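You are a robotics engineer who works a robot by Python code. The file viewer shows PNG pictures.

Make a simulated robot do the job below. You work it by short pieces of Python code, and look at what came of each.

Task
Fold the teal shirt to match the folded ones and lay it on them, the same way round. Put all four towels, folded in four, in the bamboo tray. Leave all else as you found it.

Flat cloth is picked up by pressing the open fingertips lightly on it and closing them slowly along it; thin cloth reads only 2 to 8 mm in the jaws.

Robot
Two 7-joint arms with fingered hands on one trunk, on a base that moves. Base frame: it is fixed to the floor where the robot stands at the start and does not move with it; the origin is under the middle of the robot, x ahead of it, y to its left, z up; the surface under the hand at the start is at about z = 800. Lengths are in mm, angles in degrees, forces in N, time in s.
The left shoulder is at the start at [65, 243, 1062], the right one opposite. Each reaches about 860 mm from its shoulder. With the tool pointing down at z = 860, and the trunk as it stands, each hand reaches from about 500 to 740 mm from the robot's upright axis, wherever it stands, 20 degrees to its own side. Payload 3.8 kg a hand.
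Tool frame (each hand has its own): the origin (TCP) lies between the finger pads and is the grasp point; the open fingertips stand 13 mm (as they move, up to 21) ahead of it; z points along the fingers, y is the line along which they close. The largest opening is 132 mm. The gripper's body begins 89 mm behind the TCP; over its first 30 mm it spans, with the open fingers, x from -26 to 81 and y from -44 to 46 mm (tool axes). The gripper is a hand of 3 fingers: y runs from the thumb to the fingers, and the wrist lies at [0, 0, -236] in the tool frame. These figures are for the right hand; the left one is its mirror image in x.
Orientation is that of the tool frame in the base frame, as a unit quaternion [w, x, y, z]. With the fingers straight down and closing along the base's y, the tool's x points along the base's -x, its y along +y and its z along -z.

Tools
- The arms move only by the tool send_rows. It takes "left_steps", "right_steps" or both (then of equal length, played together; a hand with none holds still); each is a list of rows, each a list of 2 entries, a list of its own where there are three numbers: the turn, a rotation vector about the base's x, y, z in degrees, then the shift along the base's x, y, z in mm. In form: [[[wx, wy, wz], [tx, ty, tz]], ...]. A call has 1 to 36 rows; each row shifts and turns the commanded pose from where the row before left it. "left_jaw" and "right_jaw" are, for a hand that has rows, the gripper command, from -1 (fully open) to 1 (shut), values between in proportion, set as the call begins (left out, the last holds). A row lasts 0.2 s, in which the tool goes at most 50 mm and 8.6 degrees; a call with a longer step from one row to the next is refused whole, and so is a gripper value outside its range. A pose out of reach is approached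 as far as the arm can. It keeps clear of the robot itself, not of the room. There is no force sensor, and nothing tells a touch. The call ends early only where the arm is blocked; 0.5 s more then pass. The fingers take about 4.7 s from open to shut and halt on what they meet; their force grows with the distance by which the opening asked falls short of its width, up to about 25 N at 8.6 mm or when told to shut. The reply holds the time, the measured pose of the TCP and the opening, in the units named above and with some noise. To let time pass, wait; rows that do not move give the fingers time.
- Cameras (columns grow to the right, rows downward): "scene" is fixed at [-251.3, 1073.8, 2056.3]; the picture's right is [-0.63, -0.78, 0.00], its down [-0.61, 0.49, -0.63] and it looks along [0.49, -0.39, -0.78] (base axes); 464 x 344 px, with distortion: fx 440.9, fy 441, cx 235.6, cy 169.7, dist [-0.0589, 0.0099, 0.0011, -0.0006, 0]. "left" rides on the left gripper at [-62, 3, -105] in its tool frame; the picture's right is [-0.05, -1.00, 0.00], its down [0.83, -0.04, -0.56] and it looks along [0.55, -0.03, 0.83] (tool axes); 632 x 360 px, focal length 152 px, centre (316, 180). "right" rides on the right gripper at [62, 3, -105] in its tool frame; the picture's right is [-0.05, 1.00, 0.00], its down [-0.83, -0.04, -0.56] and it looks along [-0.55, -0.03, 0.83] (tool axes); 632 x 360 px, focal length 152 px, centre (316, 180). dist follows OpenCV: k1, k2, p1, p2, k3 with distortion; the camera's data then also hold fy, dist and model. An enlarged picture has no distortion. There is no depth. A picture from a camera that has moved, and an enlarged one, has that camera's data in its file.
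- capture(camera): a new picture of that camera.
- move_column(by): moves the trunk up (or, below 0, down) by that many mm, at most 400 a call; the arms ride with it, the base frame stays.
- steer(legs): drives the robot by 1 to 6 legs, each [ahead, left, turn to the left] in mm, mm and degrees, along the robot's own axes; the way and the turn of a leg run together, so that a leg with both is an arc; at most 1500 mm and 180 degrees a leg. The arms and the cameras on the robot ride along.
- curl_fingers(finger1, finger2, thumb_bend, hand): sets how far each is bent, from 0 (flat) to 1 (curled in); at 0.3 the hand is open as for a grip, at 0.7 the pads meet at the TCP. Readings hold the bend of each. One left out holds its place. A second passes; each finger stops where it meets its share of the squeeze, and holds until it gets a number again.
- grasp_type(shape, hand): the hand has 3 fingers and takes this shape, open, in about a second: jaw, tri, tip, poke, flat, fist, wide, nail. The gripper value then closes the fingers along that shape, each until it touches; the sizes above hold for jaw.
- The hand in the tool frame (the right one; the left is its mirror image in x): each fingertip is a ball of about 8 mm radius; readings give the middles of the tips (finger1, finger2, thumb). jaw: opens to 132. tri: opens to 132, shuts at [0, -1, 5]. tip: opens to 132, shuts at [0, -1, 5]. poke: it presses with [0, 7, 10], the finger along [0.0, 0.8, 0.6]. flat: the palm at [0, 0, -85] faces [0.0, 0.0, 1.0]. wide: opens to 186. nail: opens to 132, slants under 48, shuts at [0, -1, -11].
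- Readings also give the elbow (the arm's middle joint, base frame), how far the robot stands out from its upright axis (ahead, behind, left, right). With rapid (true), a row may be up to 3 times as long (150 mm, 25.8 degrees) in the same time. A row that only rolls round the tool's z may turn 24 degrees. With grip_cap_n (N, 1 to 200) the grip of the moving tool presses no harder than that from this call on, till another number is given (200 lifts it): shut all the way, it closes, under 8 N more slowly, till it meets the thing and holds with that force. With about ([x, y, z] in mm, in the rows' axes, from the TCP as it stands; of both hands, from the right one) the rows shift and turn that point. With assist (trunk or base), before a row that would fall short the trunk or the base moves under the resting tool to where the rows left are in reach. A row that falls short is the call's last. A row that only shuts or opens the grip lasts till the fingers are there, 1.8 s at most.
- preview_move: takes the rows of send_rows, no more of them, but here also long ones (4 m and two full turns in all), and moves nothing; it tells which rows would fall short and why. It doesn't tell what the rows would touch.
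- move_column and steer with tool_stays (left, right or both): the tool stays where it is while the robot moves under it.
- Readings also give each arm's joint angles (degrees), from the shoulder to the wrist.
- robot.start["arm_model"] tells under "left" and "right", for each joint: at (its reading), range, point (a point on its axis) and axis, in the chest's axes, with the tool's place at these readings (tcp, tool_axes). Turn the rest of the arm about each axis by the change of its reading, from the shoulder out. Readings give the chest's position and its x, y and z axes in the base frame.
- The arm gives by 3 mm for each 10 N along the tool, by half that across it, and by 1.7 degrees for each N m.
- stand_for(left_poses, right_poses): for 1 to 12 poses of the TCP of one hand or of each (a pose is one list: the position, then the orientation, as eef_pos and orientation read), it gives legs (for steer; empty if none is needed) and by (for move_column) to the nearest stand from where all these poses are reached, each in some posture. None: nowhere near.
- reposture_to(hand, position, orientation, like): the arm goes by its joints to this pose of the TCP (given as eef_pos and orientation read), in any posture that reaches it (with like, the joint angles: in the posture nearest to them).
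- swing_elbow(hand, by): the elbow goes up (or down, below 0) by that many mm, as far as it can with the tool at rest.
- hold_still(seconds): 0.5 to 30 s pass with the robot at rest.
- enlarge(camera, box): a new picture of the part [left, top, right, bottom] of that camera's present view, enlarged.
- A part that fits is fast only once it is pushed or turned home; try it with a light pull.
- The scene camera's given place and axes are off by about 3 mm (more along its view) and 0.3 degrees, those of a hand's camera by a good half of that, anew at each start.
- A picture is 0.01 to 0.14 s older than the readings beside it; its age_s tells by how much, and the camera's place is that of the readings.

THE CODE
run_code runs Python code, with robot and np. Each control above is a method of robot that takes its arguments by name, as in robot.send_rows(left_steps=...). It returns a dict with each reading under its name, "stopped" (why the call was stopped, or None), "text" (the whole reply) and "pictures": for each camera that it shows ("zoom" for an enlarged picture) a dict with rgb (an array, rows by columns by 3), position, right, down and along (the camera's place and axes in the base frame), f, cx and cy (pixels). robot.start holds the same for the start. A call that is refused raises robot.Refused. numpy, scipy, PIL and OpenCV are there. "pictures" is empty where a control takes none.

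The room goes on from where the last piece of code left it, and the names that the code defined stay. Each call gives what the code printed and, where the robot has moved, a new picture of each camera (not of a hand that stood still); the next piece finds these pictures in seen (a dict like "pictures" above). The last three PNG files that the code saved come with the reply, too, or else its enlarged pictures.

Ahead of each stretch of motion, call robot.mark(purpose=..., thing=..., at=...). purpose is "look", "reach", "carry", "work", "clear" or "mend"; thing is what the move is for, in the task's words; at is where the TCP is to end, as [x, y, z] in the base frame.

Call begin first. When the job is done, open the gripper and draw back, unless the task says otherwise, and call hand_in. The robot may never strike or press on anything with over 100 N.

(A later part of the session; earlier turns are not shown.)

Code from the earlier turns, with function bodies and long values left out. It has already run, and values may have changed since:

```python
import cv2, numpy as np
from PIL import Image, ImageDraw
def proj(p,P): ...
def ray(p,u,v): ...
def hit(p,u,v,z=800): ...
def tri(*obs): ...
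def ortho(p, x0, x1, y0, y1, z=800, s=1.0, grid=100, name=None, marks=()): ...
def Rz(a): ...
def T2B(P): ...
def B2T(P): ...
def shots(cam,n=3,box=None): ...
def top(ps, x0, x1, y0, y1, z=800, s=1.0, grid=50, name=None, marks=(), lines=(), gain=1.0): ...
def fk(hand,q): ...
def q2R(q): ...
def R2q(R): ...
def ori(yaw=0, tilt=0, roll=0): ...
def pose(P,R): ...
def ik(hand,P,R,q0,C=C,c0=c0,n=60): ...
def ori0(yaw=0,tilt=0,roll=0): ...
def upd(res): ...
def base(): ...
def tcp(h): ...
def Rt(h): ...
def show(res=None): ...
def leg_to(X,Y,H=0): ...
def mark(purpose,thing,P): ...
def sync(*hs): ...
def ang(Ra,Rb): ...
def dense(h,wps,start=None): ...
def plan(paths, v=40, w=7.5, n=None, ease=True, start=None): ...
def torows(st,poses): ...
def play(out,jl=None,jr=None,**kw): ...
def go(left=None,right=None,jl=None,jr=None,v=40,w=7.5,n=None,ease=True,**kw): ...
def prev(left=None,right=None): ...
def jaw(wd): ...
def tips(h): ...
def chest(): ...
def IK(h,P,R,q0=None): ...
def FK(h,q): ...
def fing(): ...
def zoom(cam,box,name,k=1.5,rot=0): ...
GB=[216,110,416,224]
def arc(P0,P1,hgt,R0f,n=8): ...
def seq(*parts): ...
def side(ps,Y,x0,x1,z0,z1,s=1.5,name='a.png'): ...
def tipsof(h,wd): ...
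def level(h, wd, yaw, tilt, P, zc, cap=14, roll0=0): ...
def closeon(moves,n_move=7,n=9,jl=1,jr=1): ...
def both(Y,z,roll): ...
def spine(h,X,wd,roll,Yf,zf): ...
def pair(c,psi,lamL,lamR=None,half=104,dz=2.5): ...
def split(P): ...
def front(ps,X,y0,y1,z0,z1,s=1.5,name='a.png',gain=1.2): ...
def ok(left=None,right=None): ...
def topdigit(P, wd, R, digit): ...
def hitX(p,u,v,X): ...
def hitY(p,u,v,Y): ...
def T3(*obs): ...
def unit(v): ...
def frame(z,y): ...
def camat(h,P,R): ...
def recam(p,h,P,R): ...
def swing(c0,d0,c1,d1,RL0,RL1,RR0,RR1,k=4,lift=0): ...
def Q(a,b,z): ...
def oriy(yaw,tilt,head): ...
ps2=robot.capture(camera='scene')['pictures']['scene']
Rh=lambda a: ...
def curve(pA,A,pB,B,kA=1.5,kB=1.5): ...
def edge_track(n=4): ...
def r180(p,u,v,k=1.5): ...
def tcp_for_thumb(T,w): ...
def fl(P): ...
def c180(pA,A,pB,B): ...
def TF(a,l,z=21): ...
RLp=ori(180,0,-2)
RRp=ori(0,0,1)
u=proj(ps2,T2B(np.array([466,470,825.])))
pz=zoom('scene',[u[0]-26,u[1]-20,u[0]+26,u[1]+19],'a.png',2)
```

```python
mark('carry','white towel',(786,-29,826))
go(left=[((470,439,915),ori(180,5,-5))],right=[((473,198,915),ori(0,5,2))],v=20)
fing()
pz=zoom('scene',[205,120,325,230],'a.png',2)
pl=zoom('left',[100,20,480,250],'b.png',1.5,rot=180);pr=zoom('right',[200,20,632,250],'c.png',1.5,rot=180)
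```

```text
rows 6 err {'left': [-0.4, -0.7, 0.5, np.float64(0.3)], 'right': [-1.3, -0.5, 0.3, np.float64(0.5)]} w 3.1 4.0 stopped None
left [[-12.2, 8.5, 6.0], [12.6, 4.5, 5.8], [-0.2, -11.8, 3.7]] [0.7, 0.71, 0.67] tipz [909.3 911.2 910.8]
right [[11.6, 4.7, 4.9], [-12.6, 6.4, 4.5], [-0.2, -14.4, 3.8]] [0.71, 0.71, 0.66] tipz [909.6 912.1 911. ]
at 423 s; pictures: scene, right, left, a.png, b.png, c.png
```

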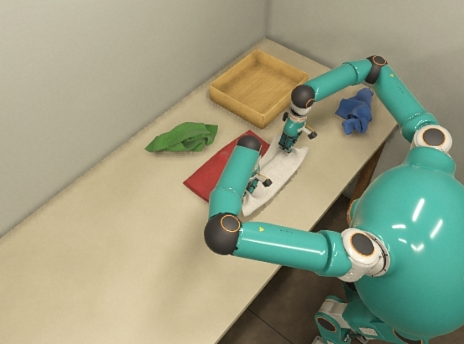

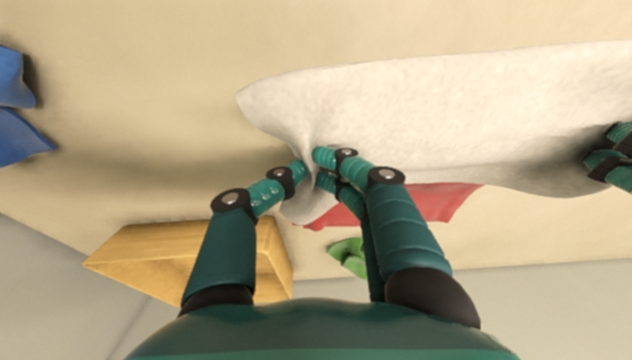

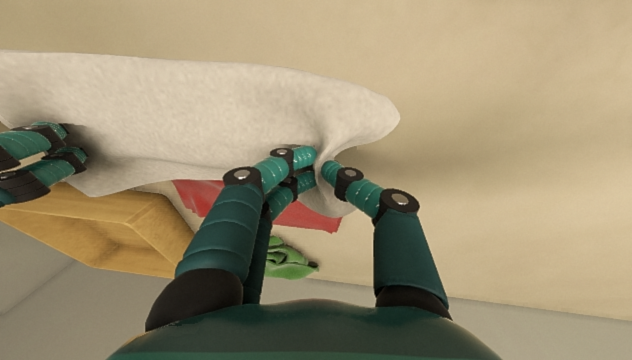

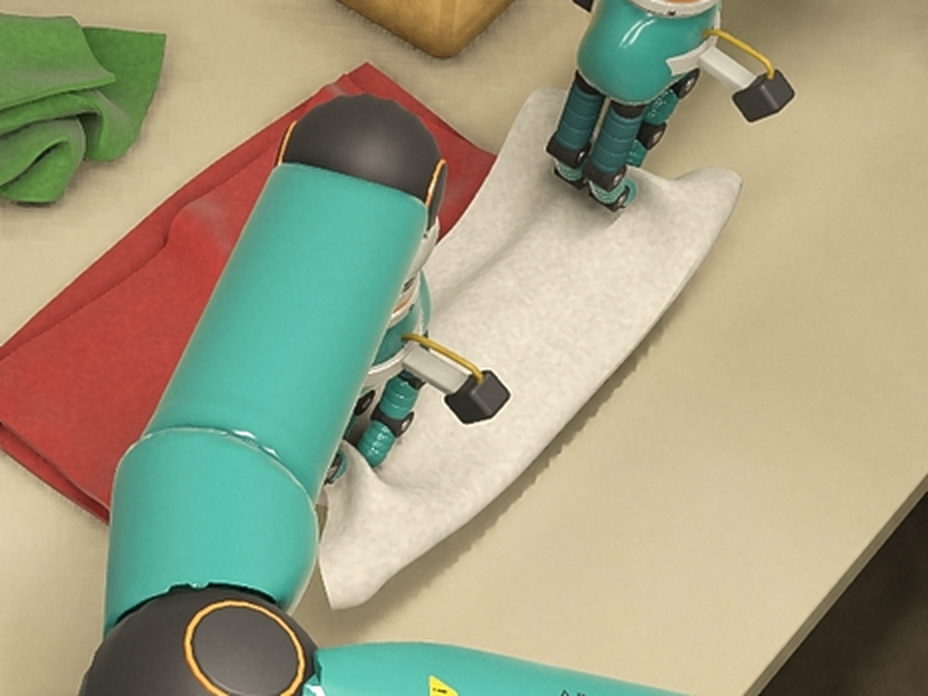

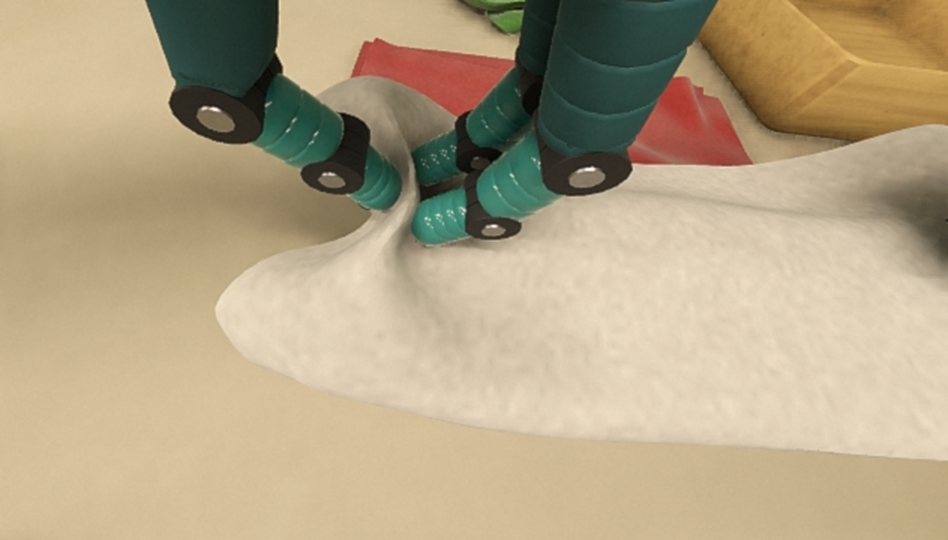

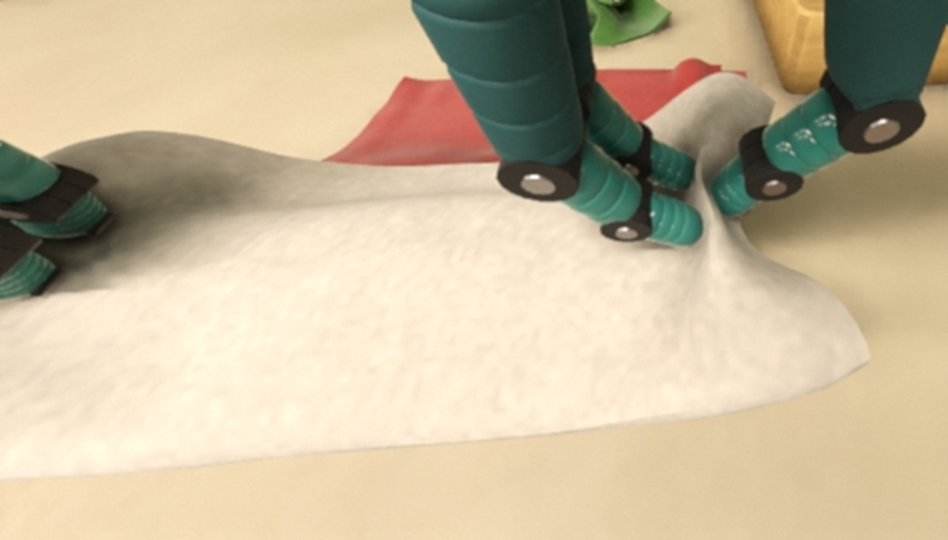

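```python
b=base();dB=np.array([150-b[0],122-b[1],0])
PL=np.array([790,22,968.])-dB;PR=np.array([790,-217,968.])-dB
L=[((530,380,960),ori(180,10,-9)),(PL,ori(180,14,-14))];Rr=[((532,141,960),ori(0,10,3)),(PR,ori(0,14,4))]
if ok(L,Rr):
    go(L,Rr,v=30)
    upd(robot.steer(legs=[leg_to(150,122,0)]));sync()
show();fing()
pz=zoom('scene',[200,30,330,135],'a.png',2)
Ls=shots('left',2);Rs=shots('right',2)
top(Ls,600,960,-260,160,z=882,s=2,name='b.png');top(Rs,600,960,-260,160,z=882,s=2,name='c.png')
```

```text
rows 13 err {'left': [-0.7, -0.7, 0.2, np.float64(0.2)], 'right': [-1.5, -1.2, -0.2, np.float64(0.3)]} w 3.4 4.0 stopped None
t 428.0 base [144.8 127.2   0.2] stopped None chest [ 185.  127. 1076.] pitch 26.6
left [786.3  29.6 968.7] z [ 0.25 -0.23 -0.94] y [ 0.01 -0.97  0.24] w 3.4 q [131.9, 26.1, -86.1, 54.9, 103.8, -72.4, -30.7] elb [ 541.  316. 1173.]
right [ 786.6 -210.2  968.5] z [ 0.24  0.07 -0.97] y [-0.01  1.    0.07] w 4.0 q [109.5, 75.5, -65.6, 76.3, 93.5, -87.2, -62.8] elb [ 458. -334. 1136.]
left [[-12.2, 8.5, 6.0], [12.6, 4.5, 5.8], [0.2, -12.2, 2.7]] [0.7, 0.71, 0.67] tipz [962.2 967.3 963.3]
right [[11.6, 4.7, 4.9], [-12.6, 6.4, 4.5], [0.1, -12.4, 3.3]] [0.71, 0.71, 0.66] tipz [961.3 967.6 964.5]
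at 428 s; pictures: scene, right, left, a.png, b.png, c.png
```

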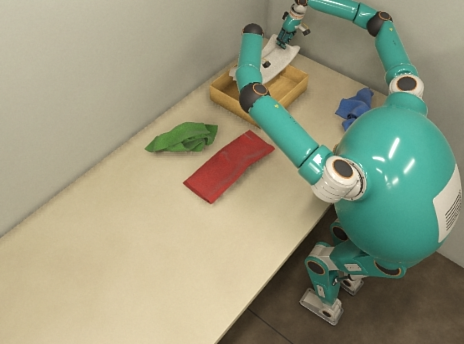

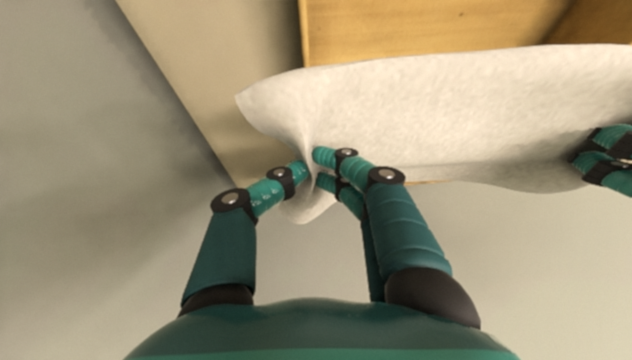

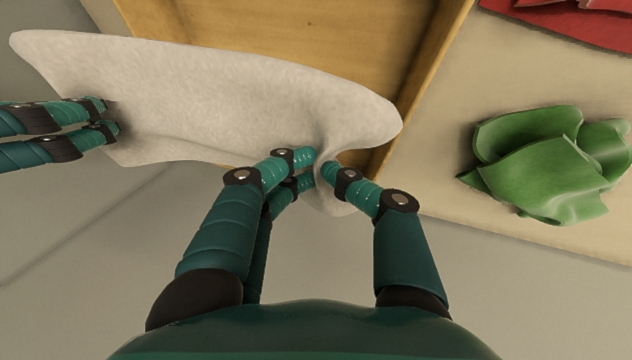

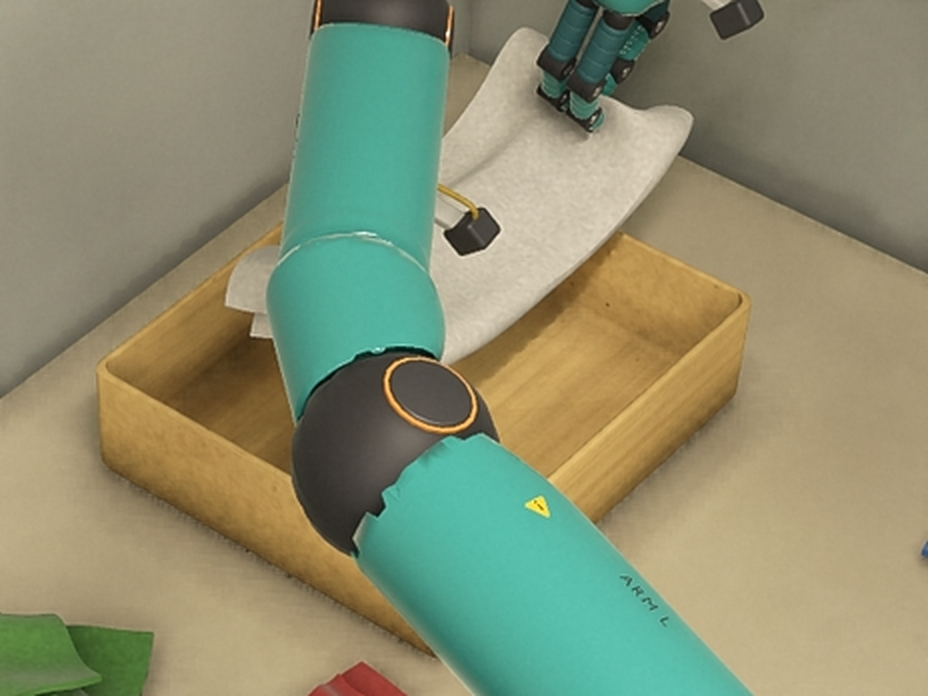

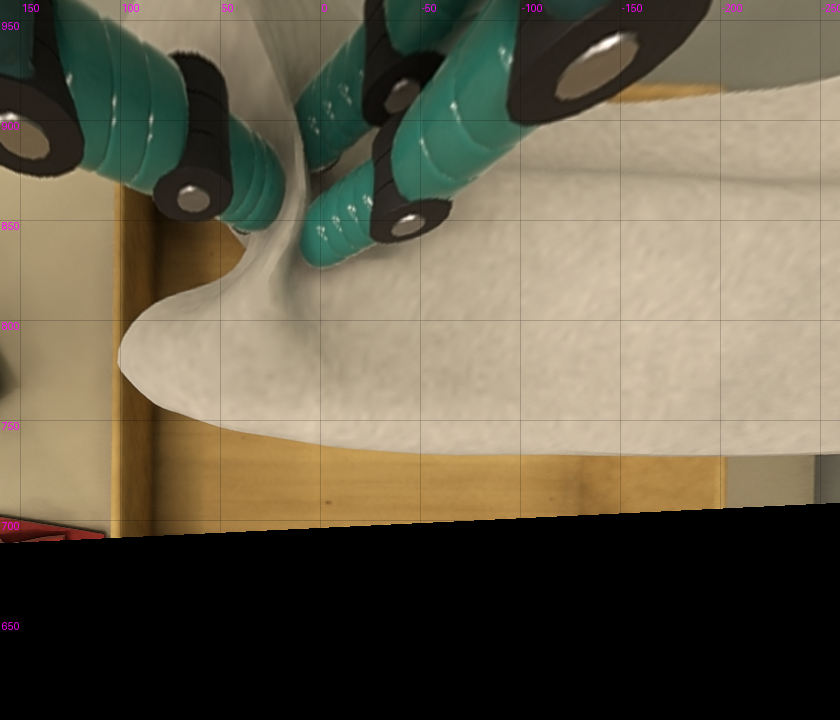

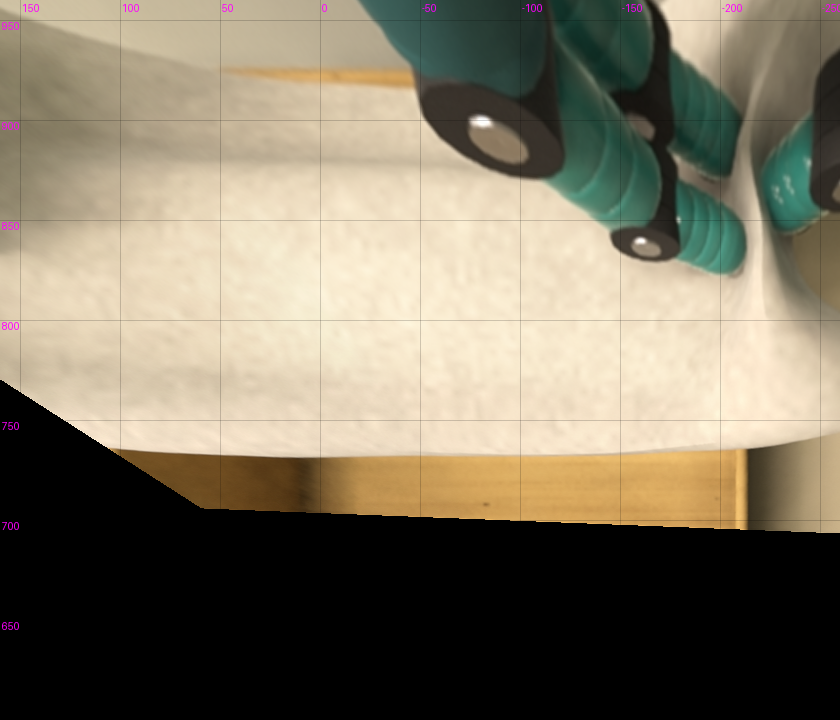

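```python
L=[((806,2,900),ori(180,15,-16)),((804,-20,858),ori(180,15,-16)),((783,-22,833),ori(180,13,-16))]
Rr=[((806,-212,960),ori(0,14,5)),((804,-208,950),ori(0,14,6)),((783,-186,940),ori(0,14,6))]
L2=[((783,-3,833),ori(180,13,-14)),((783,15,845),ori(180,13,-12)),((760,70,950),ori(180,15,-12))]
if ok(L+L2,Rr+[Rr[-1]]*3):
    go(L,Rr,v=20)
show();fing()
pz=zoom('scene',[200,30,330,135],'a.png',2)
Ls=shots('left',2);Rs=shots('right',2)
top(Ls,640,940,-220,120,z=818,s=2.5,name='b.png');top(Rs,640,940,-220,120,z=818,s=2.5,name='c.png')
```

```text
rows 10 err {'left': [1.0, -1.2, 0.1, np.float64(0.3)], 'right': [1.1, -1.3, -1.2, np.float64(0.2)]} w 3.4 4.3 stopped None
t 430.7 base [145.1 126.8   0.2] stopped None chest [ 186.  126. 1076.] pitch 26.6
left [784.  -23.2 833.1] z [ 0.23 -0.27 -0.94] y [-0.   -0.96  0.28] w 3.4 q [121.2, 14.9, -89.3, 47.0, 99.6, -60.6, -30.8] elb [ 544.  270. 1094.]
right [ 784.1 -187.3  938.8] z [ 0.24  0.1  -0.97] y [-0.    0.99  0.1 ] w 4.3 q [105.7, 75.1, -64.6, 80.4, 93.4, -83.3, -58.5] elb [ 460. -336. 1122.]
left [[-12.2, 8.5, 6.0], [12.6, 4.5, 5.8], [0.2, -12.2, 2.7]] [0.7, 0.71, 0.67] tipz [827.2 831.7 827.2]
right [[11.6, 4.7, 4.9], [-12.6, 6.4, 4.5], [0.1, -12.4, 3.3]] [0.71, 0.71, 0.66] tipz [931.8 938.1 934.3]
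at 431 s; pictures: scene, right, left, a.png, b.png, c.png
```

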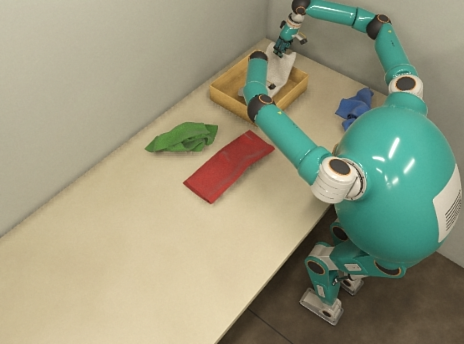

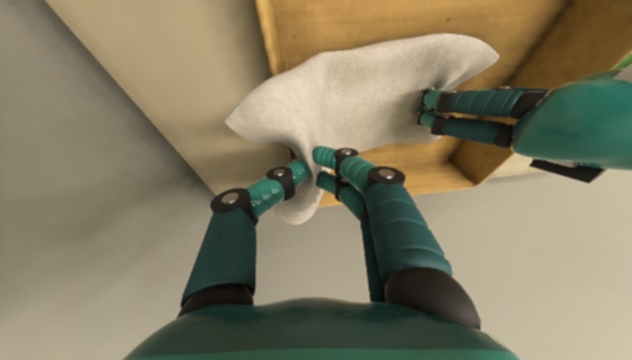

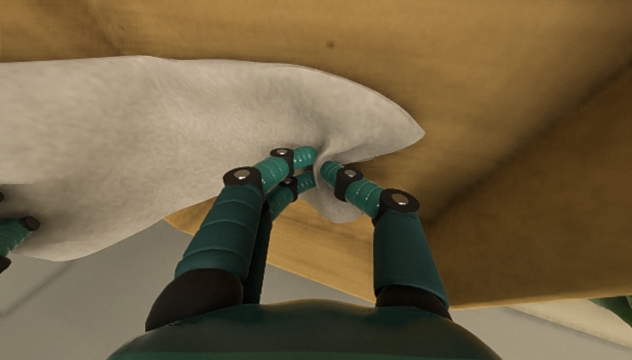

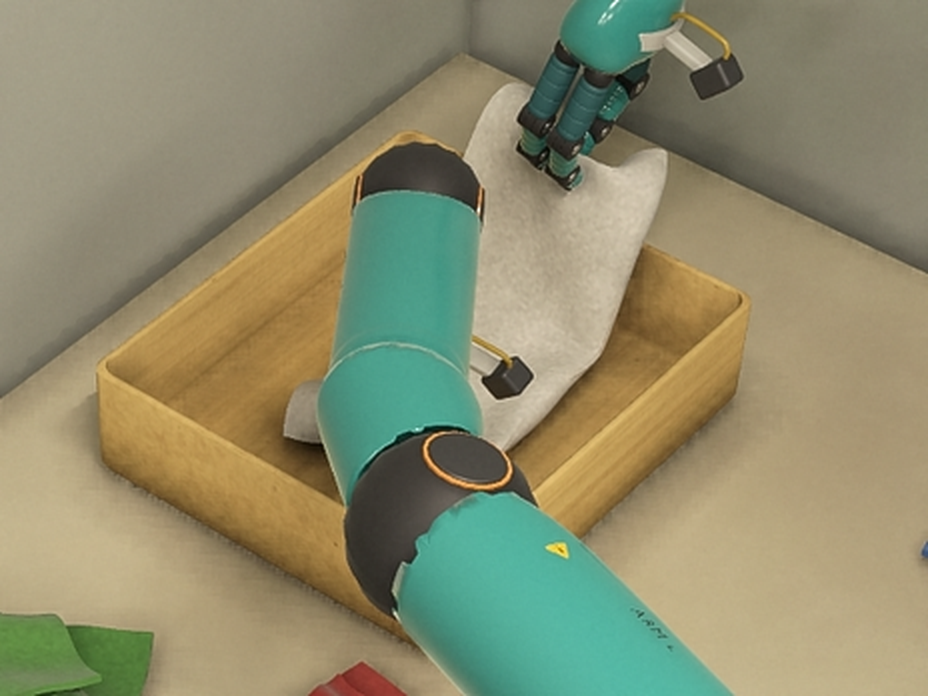

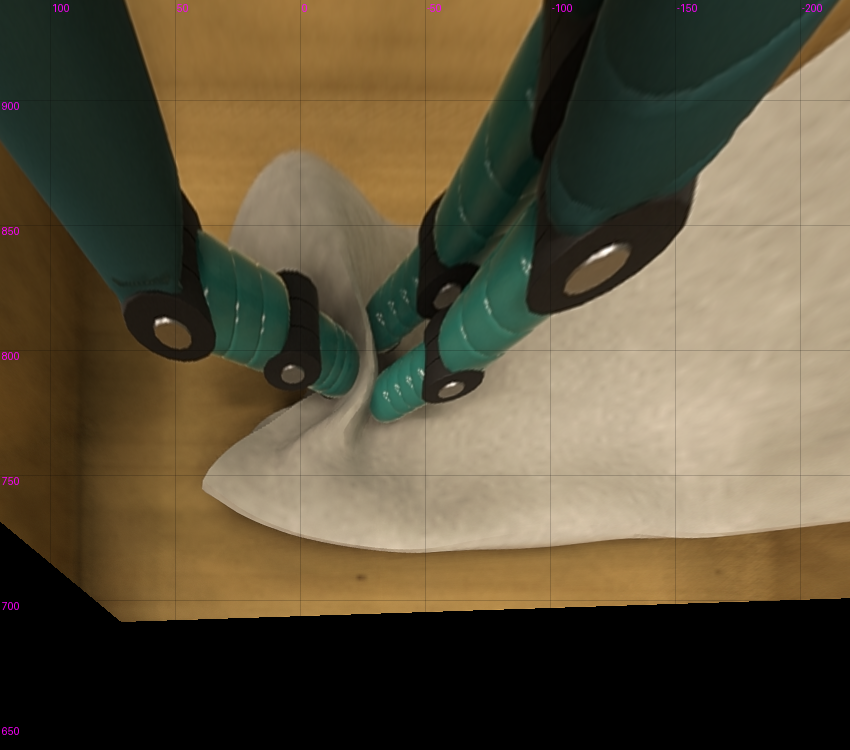

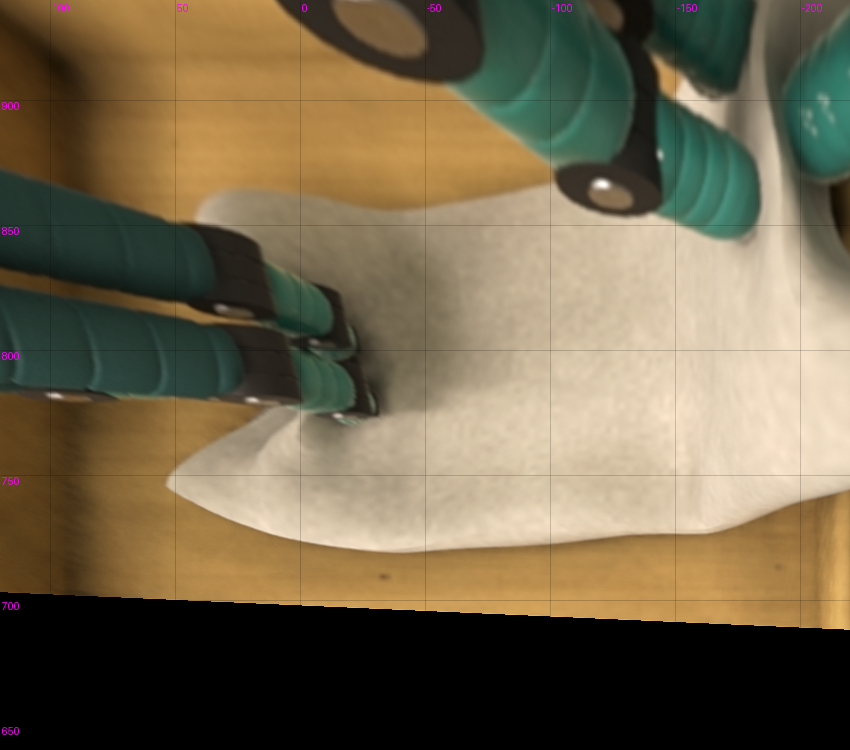

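```python
mark('clear','white towel',(700,200,960))
p1={'left':[((783,-3,834),ori(180,13,-14))]}
p2={'left':[((783,14,848),ori(180,13,-12)),((770,35,930),ori(180,15,-12)),((690,190,965),ori(180,15,-10))]}
if ok(p1['left']+p2['left']):
    play(seq((p1,dict(n=7,ease=False)),(p2,dict(v=28))),jl=jaw(38))
show()
pz=zoom('scene',[200,30,330,135],'a.png',2)
Ls=shots('left',2);Rs=shots('right',2)
top(Ls,640,940,-220,120,z=816,s=2.5,name='b.png');top(Rs,640,940,-220,120,z=816,s=2.5,name='c.png')
```

```text
rows 20 err {'left': [1.3, 0.2, -0.4, np.float64(0.3)]} w 35.6 4.3 stopped None
t 435.2 base [145.1 126.8   0.2] stopped None chest [ 186.  126. 1076.] pitch 26.6
left [691.3 190.2 964.6] z [ 0.26 -0.17 -0.95] y [-0.   -0.98  0.18] w 35.6 q [132.9, 60.5, -89.4, 103.8, 99.5, -70.0, -16.8] elb [ 499.  500. 1207.]
right [ 783.9 -187.5  939. ] z [ 0.24  0.1  -0.97] y [-0.    0.99  0.1 ] w 4.3 q [105.8, 75.1, -64.6, 80.4, 93.5, -83.4, -58.5] elb [ 460. -336. 1122.]
at 435 s; pictures: scene, left, a.png, b.png, c.png
```

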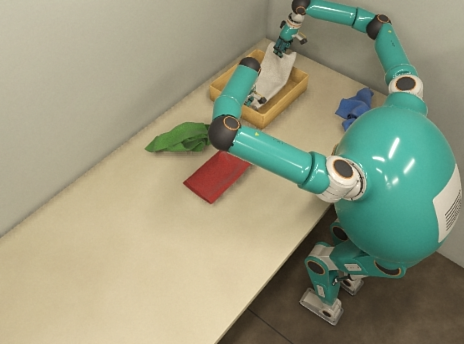

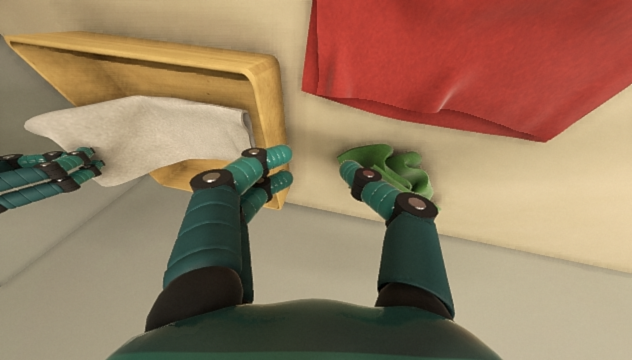

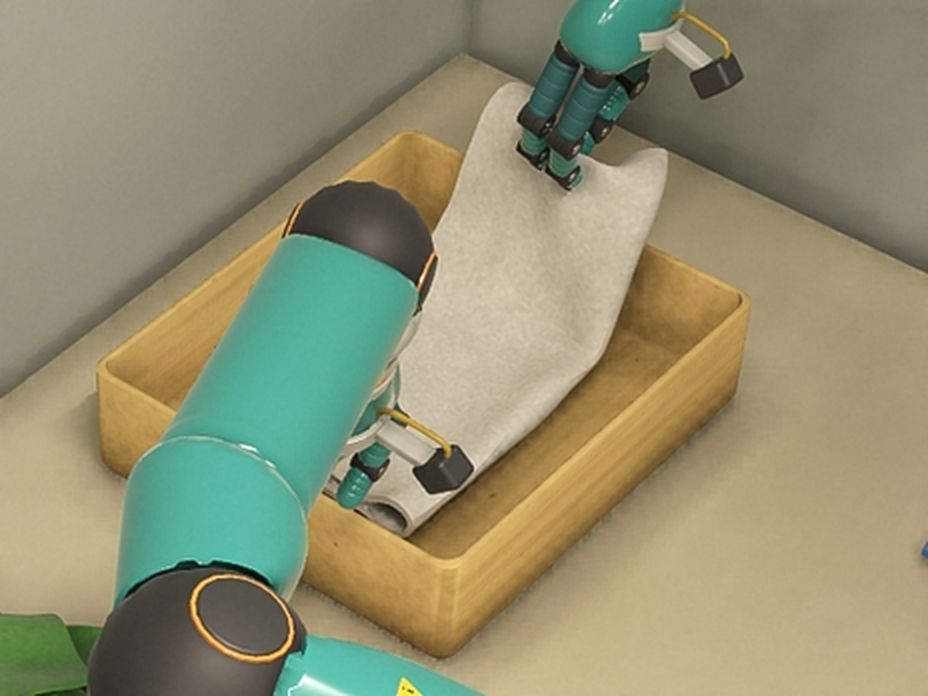

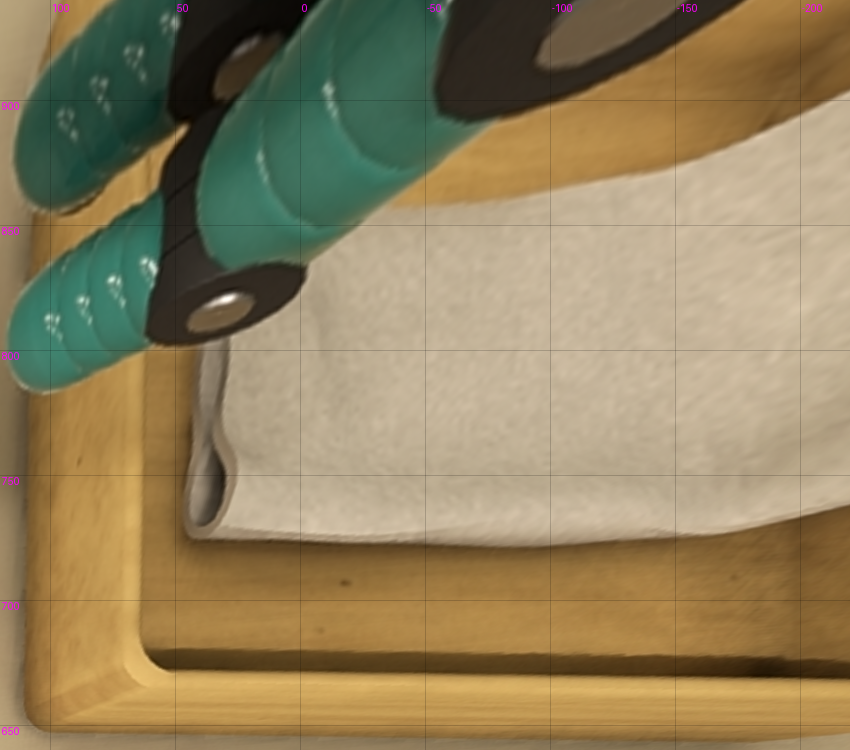

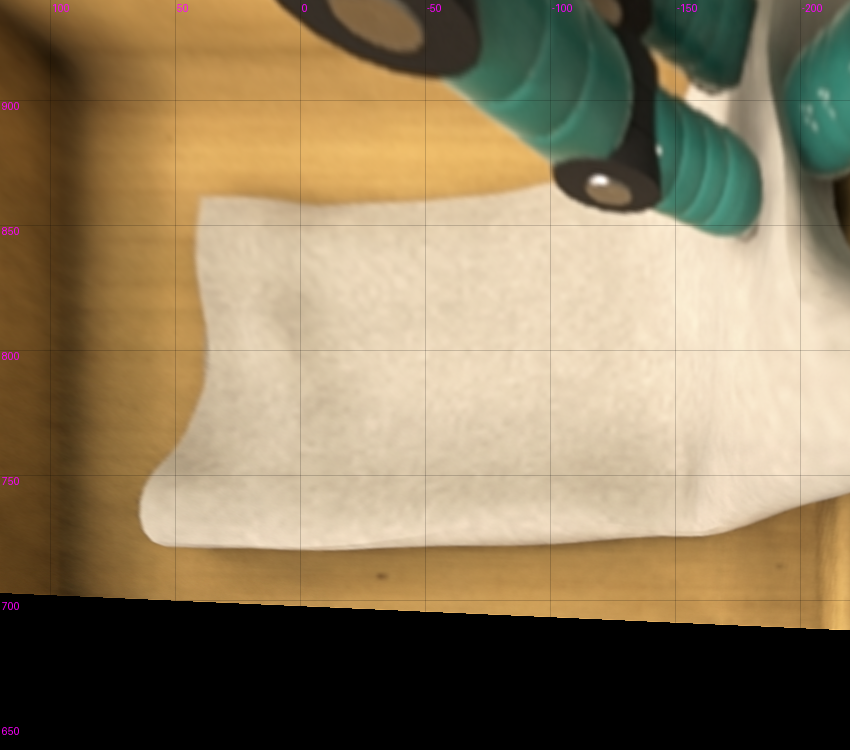

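```python
Rr=[((787,-137,930),ori(0,13,-4)),((789,-76,893),ori(0,11,-14)),((790,-21,851),ori(0,9,-22))]
if ok(right=Rr+[((790,0,853),ori(0,9,-12)),((790,25,858),ori(0,9,2)),((770,25,940),ori(0,12,2))]):
    mark('work','white towel',Rr[-1][0])
    go(right=Rr,v=20)
show();fing()
pz=zoom('scene',[200,30,330,135],'a.png',2)
pl=zoom('left',[60,60,300,200],'b.png',1.5,rot=180);Rs=shots('right',2)
top(Rs,640,940,-220,120,z=826,s=2.5,name='c.png')
```

```text
rows 12 err {'right': [0.9, -0.8, -0.8, np.float64(0.2)]} w 35.6 4.0 stopped None
t 437.8 base [145.1 126.8   0.2] stopped None chest [ 187.  126. 1074.] pitch 26.8
left [691.5 189.8 964.6] z [ 0.26 -0.17 -0.95] y [-0.   -0.98  0.18] w 35.6 q [133.2, 60.5, -89.2, 103.6, 99.7, -70.4, -16.8] elb [ 500.  498. 1205.]
right [790.9 -21.8 850.2] z [ 0.15 -0.37 -0.92] y [-0.    0.93 -0.37] w 4.0 q [114.2, 38.8, -80.8, 67.6, 74.2, -97.1, -38.7] elb [ 554. -156. 1090.]
left [[-11.5, 27.1, 5.9], [11.8, 26.6, 6.6], [-0.1, -28.1, 5.6]] [0.58, 0.58, 0.59] tipz [960.8 966.  954.3]
right [[11.6, 4.7, 4.9], [-11.5, 4.9, 4.3], [0.5, -13.4, 2.8]] [0.71, 0.71, 0.66] tipz [842.3 846.1 852.6]
at 438 s; pictures: scene, right, a.png, b.png, c.png
```

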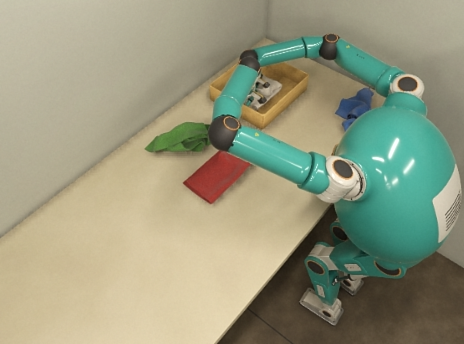

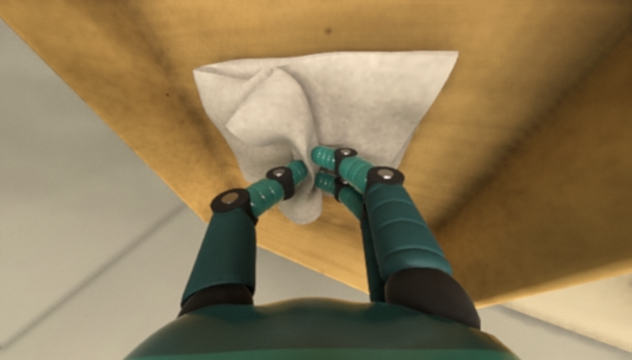

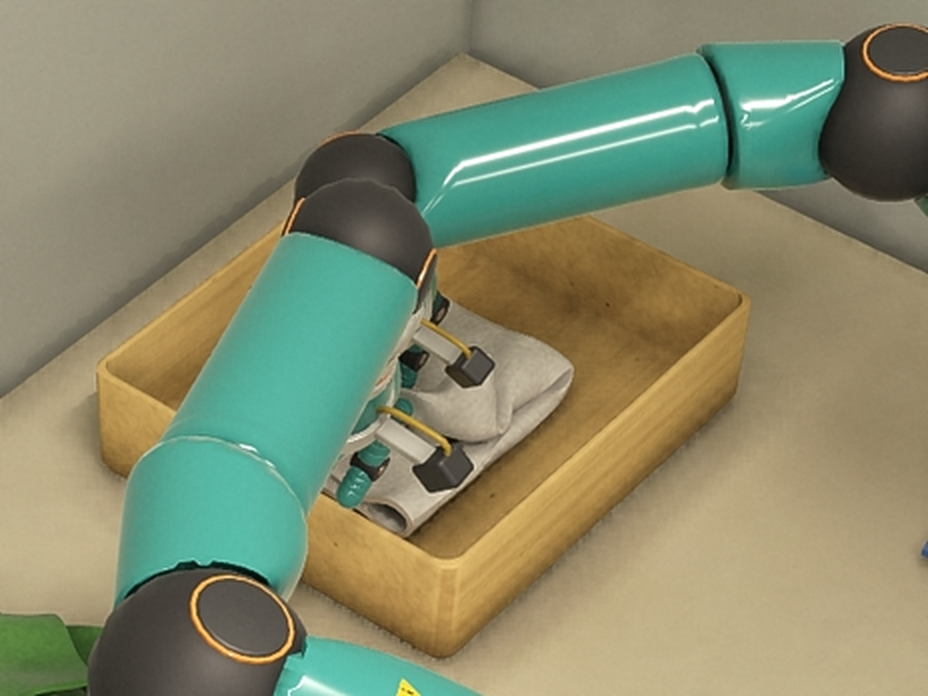

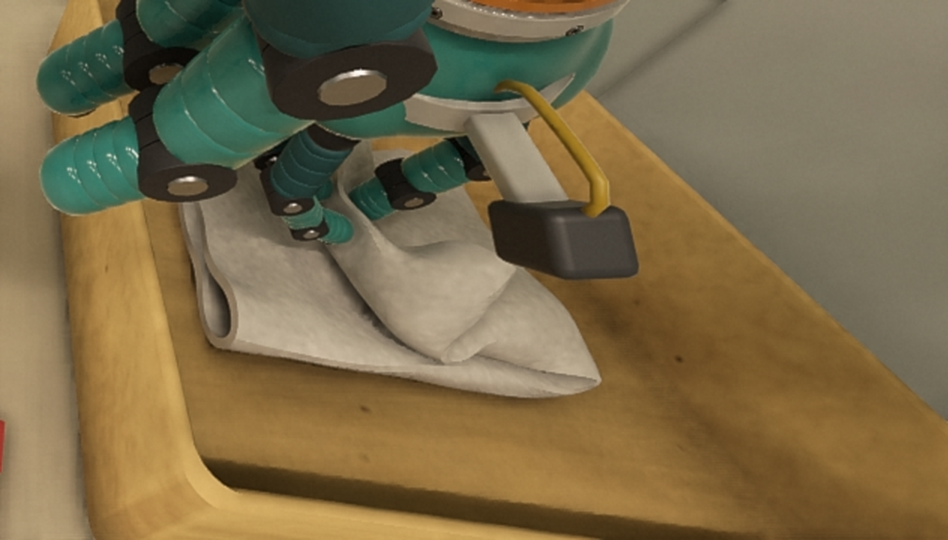

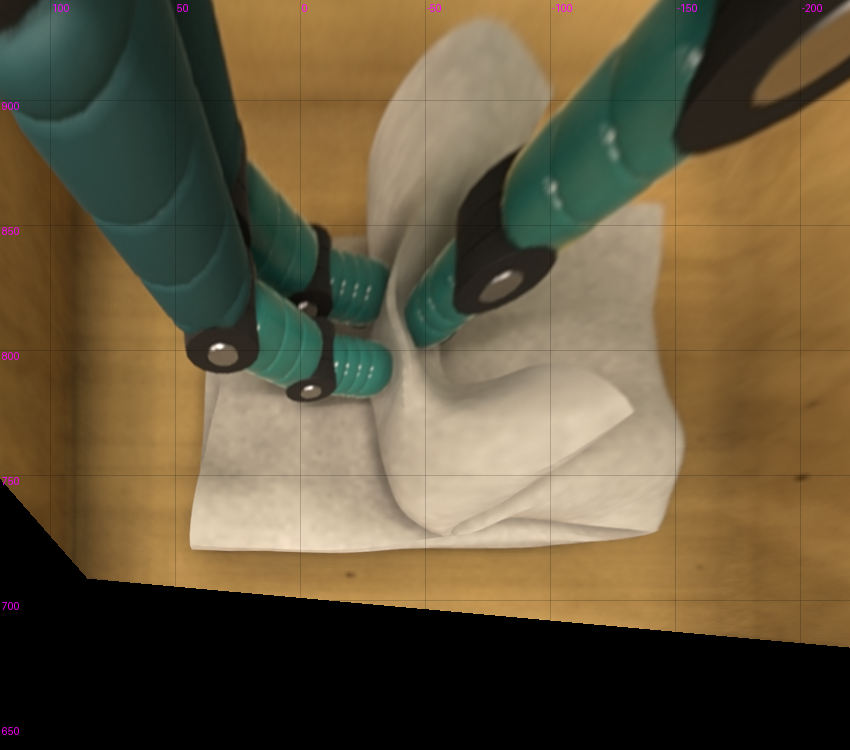

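```python
p0={'right':[((790,-14,866),ori(0,8,-42))],'left':[((620,340,955),ori(180,8,-5))]}
p1={'right':[((790,2,864),ori(0,8,-30))],'left':[((570,345,945),ori(180,2,-2))]}
p2={'right':[((790,24,858),ori(0,8,-8)),((790,40,872),ori(0,8,4)),((770,20,950),ori(0,10,0))],'left':[((565,345,945),ori(180,0,-2))]*3}
if ok(p0['left']+p1['left']+p2['left'],p0['right']+p1['right']+p2['right']):
    play(seq((p0,dict(v=35,w=5))))
    pa=zoom('right',[150,30,480,250],'b.png',1.5,rot=180)
    mark('clear','white towel',p2['right'][-1][0])
    play(seq((p1,dict(n=5,ease=False)),(p2,dict(v=14,w=5))),jr=jaw(26))
show()
pz=zoom('scene',[220,45,310,125],'a.png',2)
Rs=shots('right',2)
top(Rs,640,940,-220,120,z=826,s=2.5,name='c.png')
```

```text
rows 7 err {'right': [0.9, -0.6, -1.0, np.float64(0.2)], 'left': [0.3, -0.1, -0.4, np.float64(0.3)]} w 35.6 4.3 stopped None
rows 20 err {'right': [0.0, -0.6, -0.9, np.float64(0.3)], 'left': [0.7, 0.4, -0.5, np.float64(0.3)]} w 35.6 26.0 stopped None
t 444.6 base [145.1 126.8   0.2] stopped None chest [ 186.  126. 1076.] pitch 26.6
left [565.7 345.4 944.5] z [-0.   -0.04 -1.  ] y [ 0.   -1.    0.04] w 35.6 q [132.2, 85.7, -91.6, 123.4, 110.8, -82.6, -26.7] elb [ 408.  607. 1200.]
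right [770.   19.4 949.1] z [ 0.17  0.   -0.98] y [0. 1. 0.] w 26.0 q [116.2, 48.9, -67.2, 77.6, 86.7, -94.2, -35.4] elb [ 539. -206. 1127.]
at 445 s; pictures: scene, right, left, b.png, a.png, c.png
```

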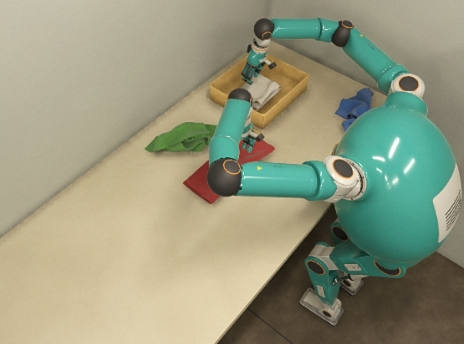

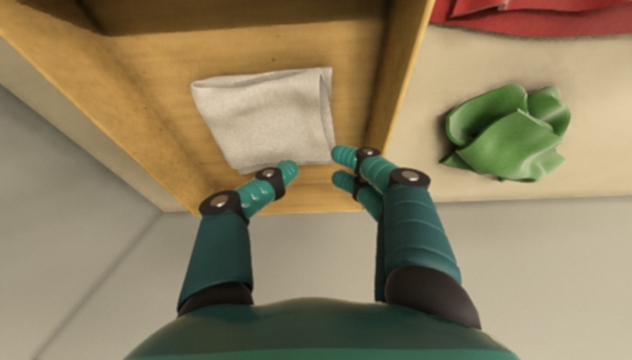

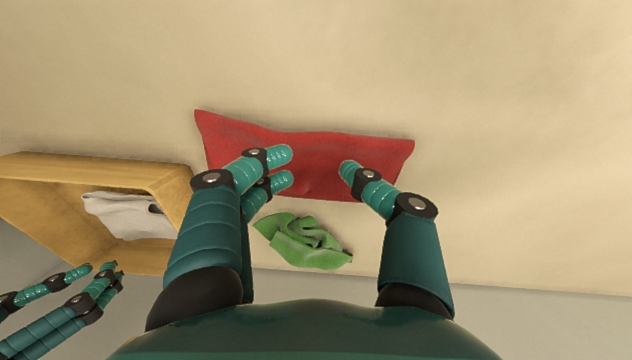

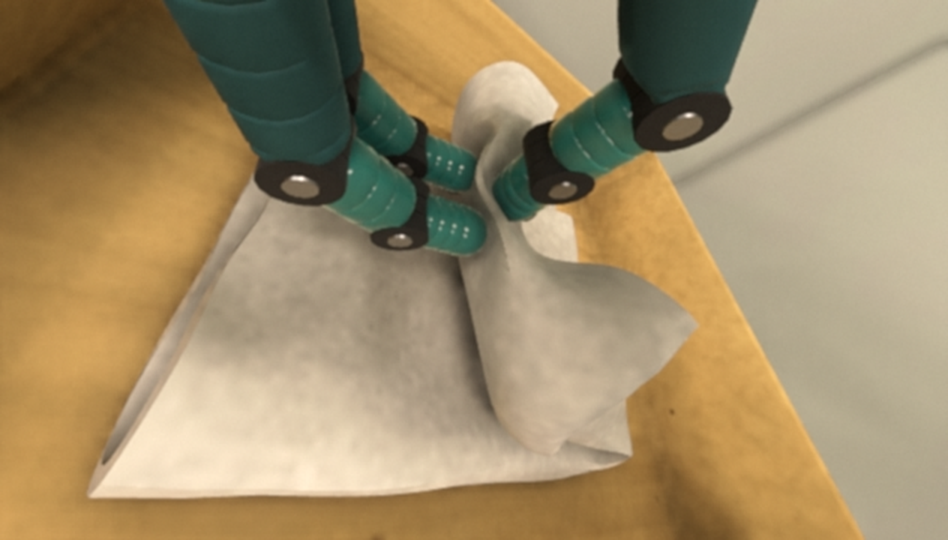

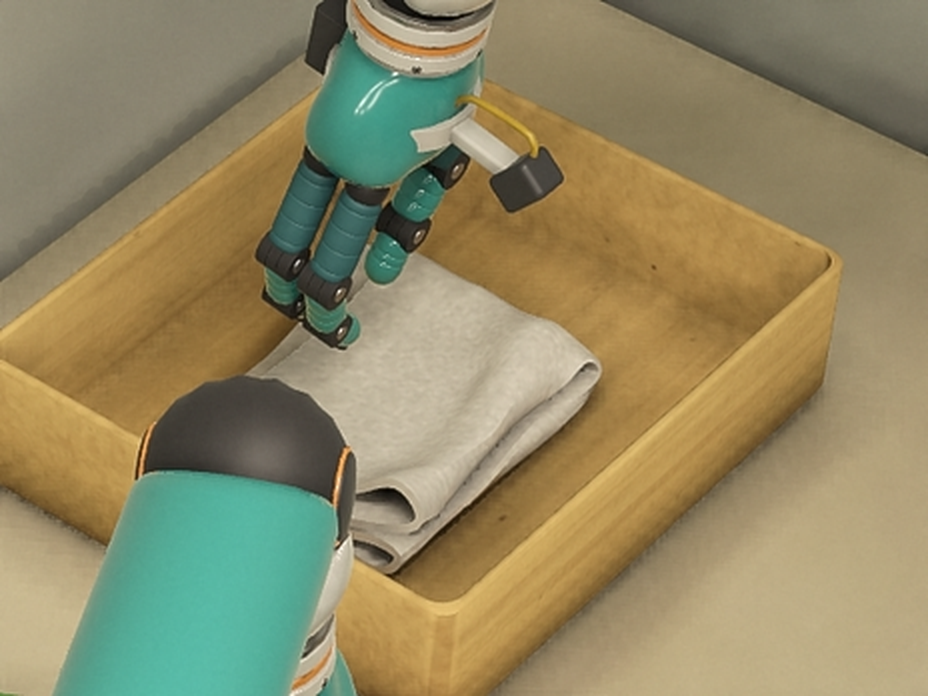

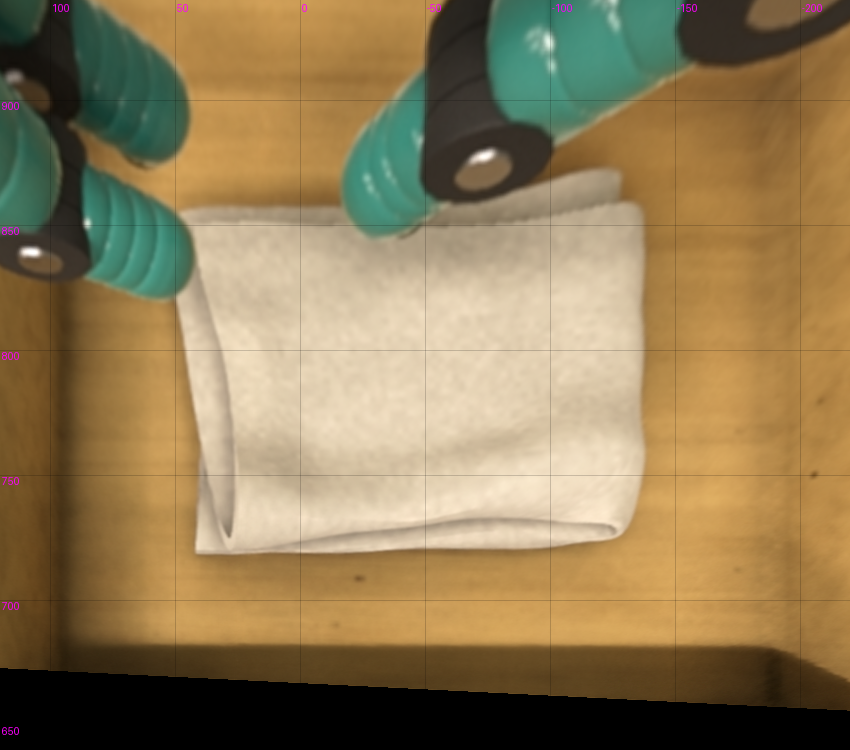

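```python
u=proj(ps2,T2B(np.array([420,-240,820.])));print(u)
pz=zoom('scene',[u[0]-38,u[1]-30,u[0]+38,u[1]+27],'a.png',2)
top(pz,300,560,-420,-60,z=810,s=2.5,name='b.png')
Image.fromarray(robot.capture(camera='scene')['pictures']['scene']['rgb']).resize((928,688),Image.LANCZOS).save('c.png')
```

```text
[358.82966058 107.24416205]
at 445 s; pictures: a.png, b.png, c.png
```

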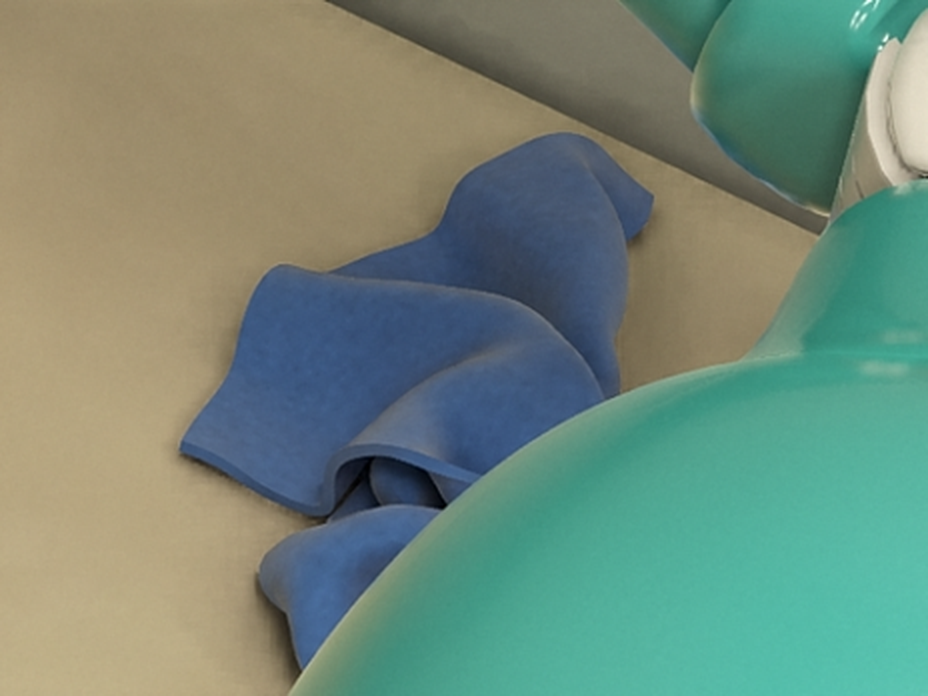

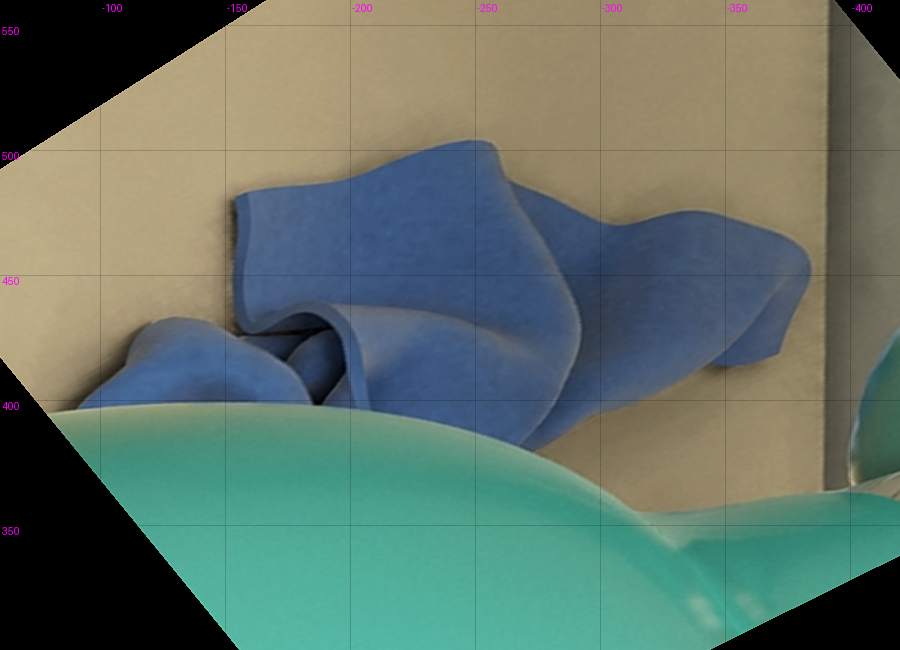

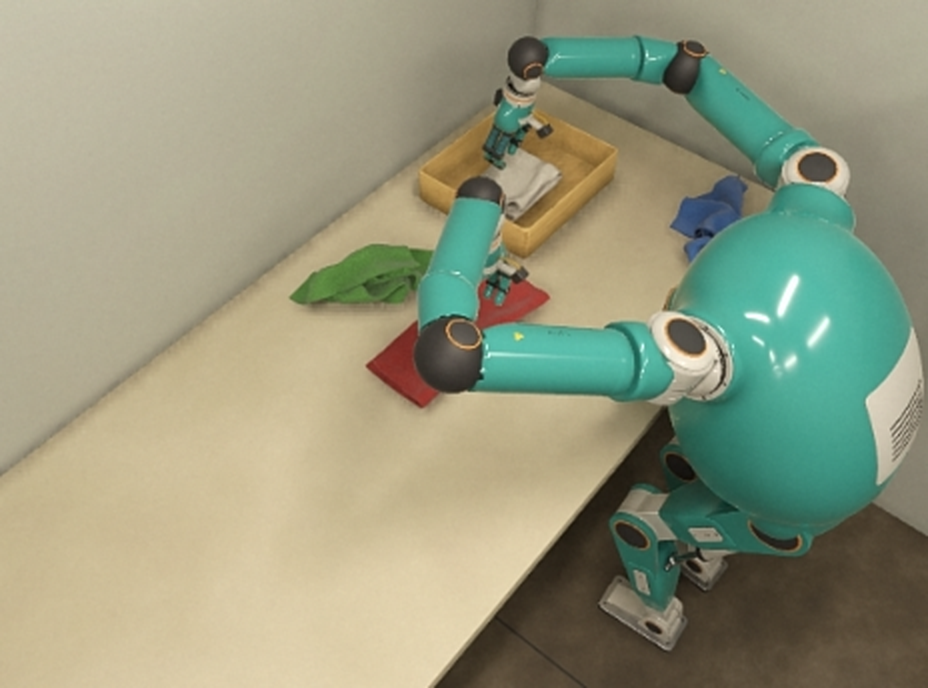

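```python
b=base();dB=np.array([105-b[0],312-b[1],0])
PL=np.array([645,445,925.])-dB;PR=np.array([630,188,925.])-dB
L=[(PL,ori(180,0,-2))];Rr=[(PR,ori(0,0,1))]
if ok(L,Rr):
    mark('reach','red towel, both ends',(645,445,818))
    go(L,Rr,jl=jaw(38),jr=jaw(38),v=30)
    upd(robot.steer(legs=[leg_to(105,312,0)]));sync()
show()
Ls=shots('left',2);Rs=shots('right',2)
top(Ls,540,740,380,560,z=809,s=4,name='b.png',grid=25);top(Rs,540,740,80,260,z=809,s=4,name='c.png',grid=25)
```

```text
rows 7 err {'left': [0.4, -0.3, 0.0, np.float64(0.5)], 'right': [0.5, -1.6, -0.7, np.float64(0.1)]} w 35.6 37.5 stopped None
t 448.8 base [ 1.055e+02  3.099e+02 -3.000e-01] stopped None chest [ 147.  310. 1076.] pitch 26.6
left [646.5 441.  924.9] z [-0.01 -0.04 -1.  ] y [-0.   -1.    0.04] w 35.6 q [128.5, 60.6, -91.8, 93.2, 109.4, -81.8, -32.4] elb [ 467.  687. 1186.]
right [630.7 182.9 924.2] z [-0.    0.02 -1.  ] y [0.01 1.   0.02] w 37.5 q [110.9, 57.6, -64.9, 96.7, 96.4, -97.5, -25.0] elb [ 478.  -74. 1114.]
at 449 s; pictures: scene, right, left, b.png, c.png
```

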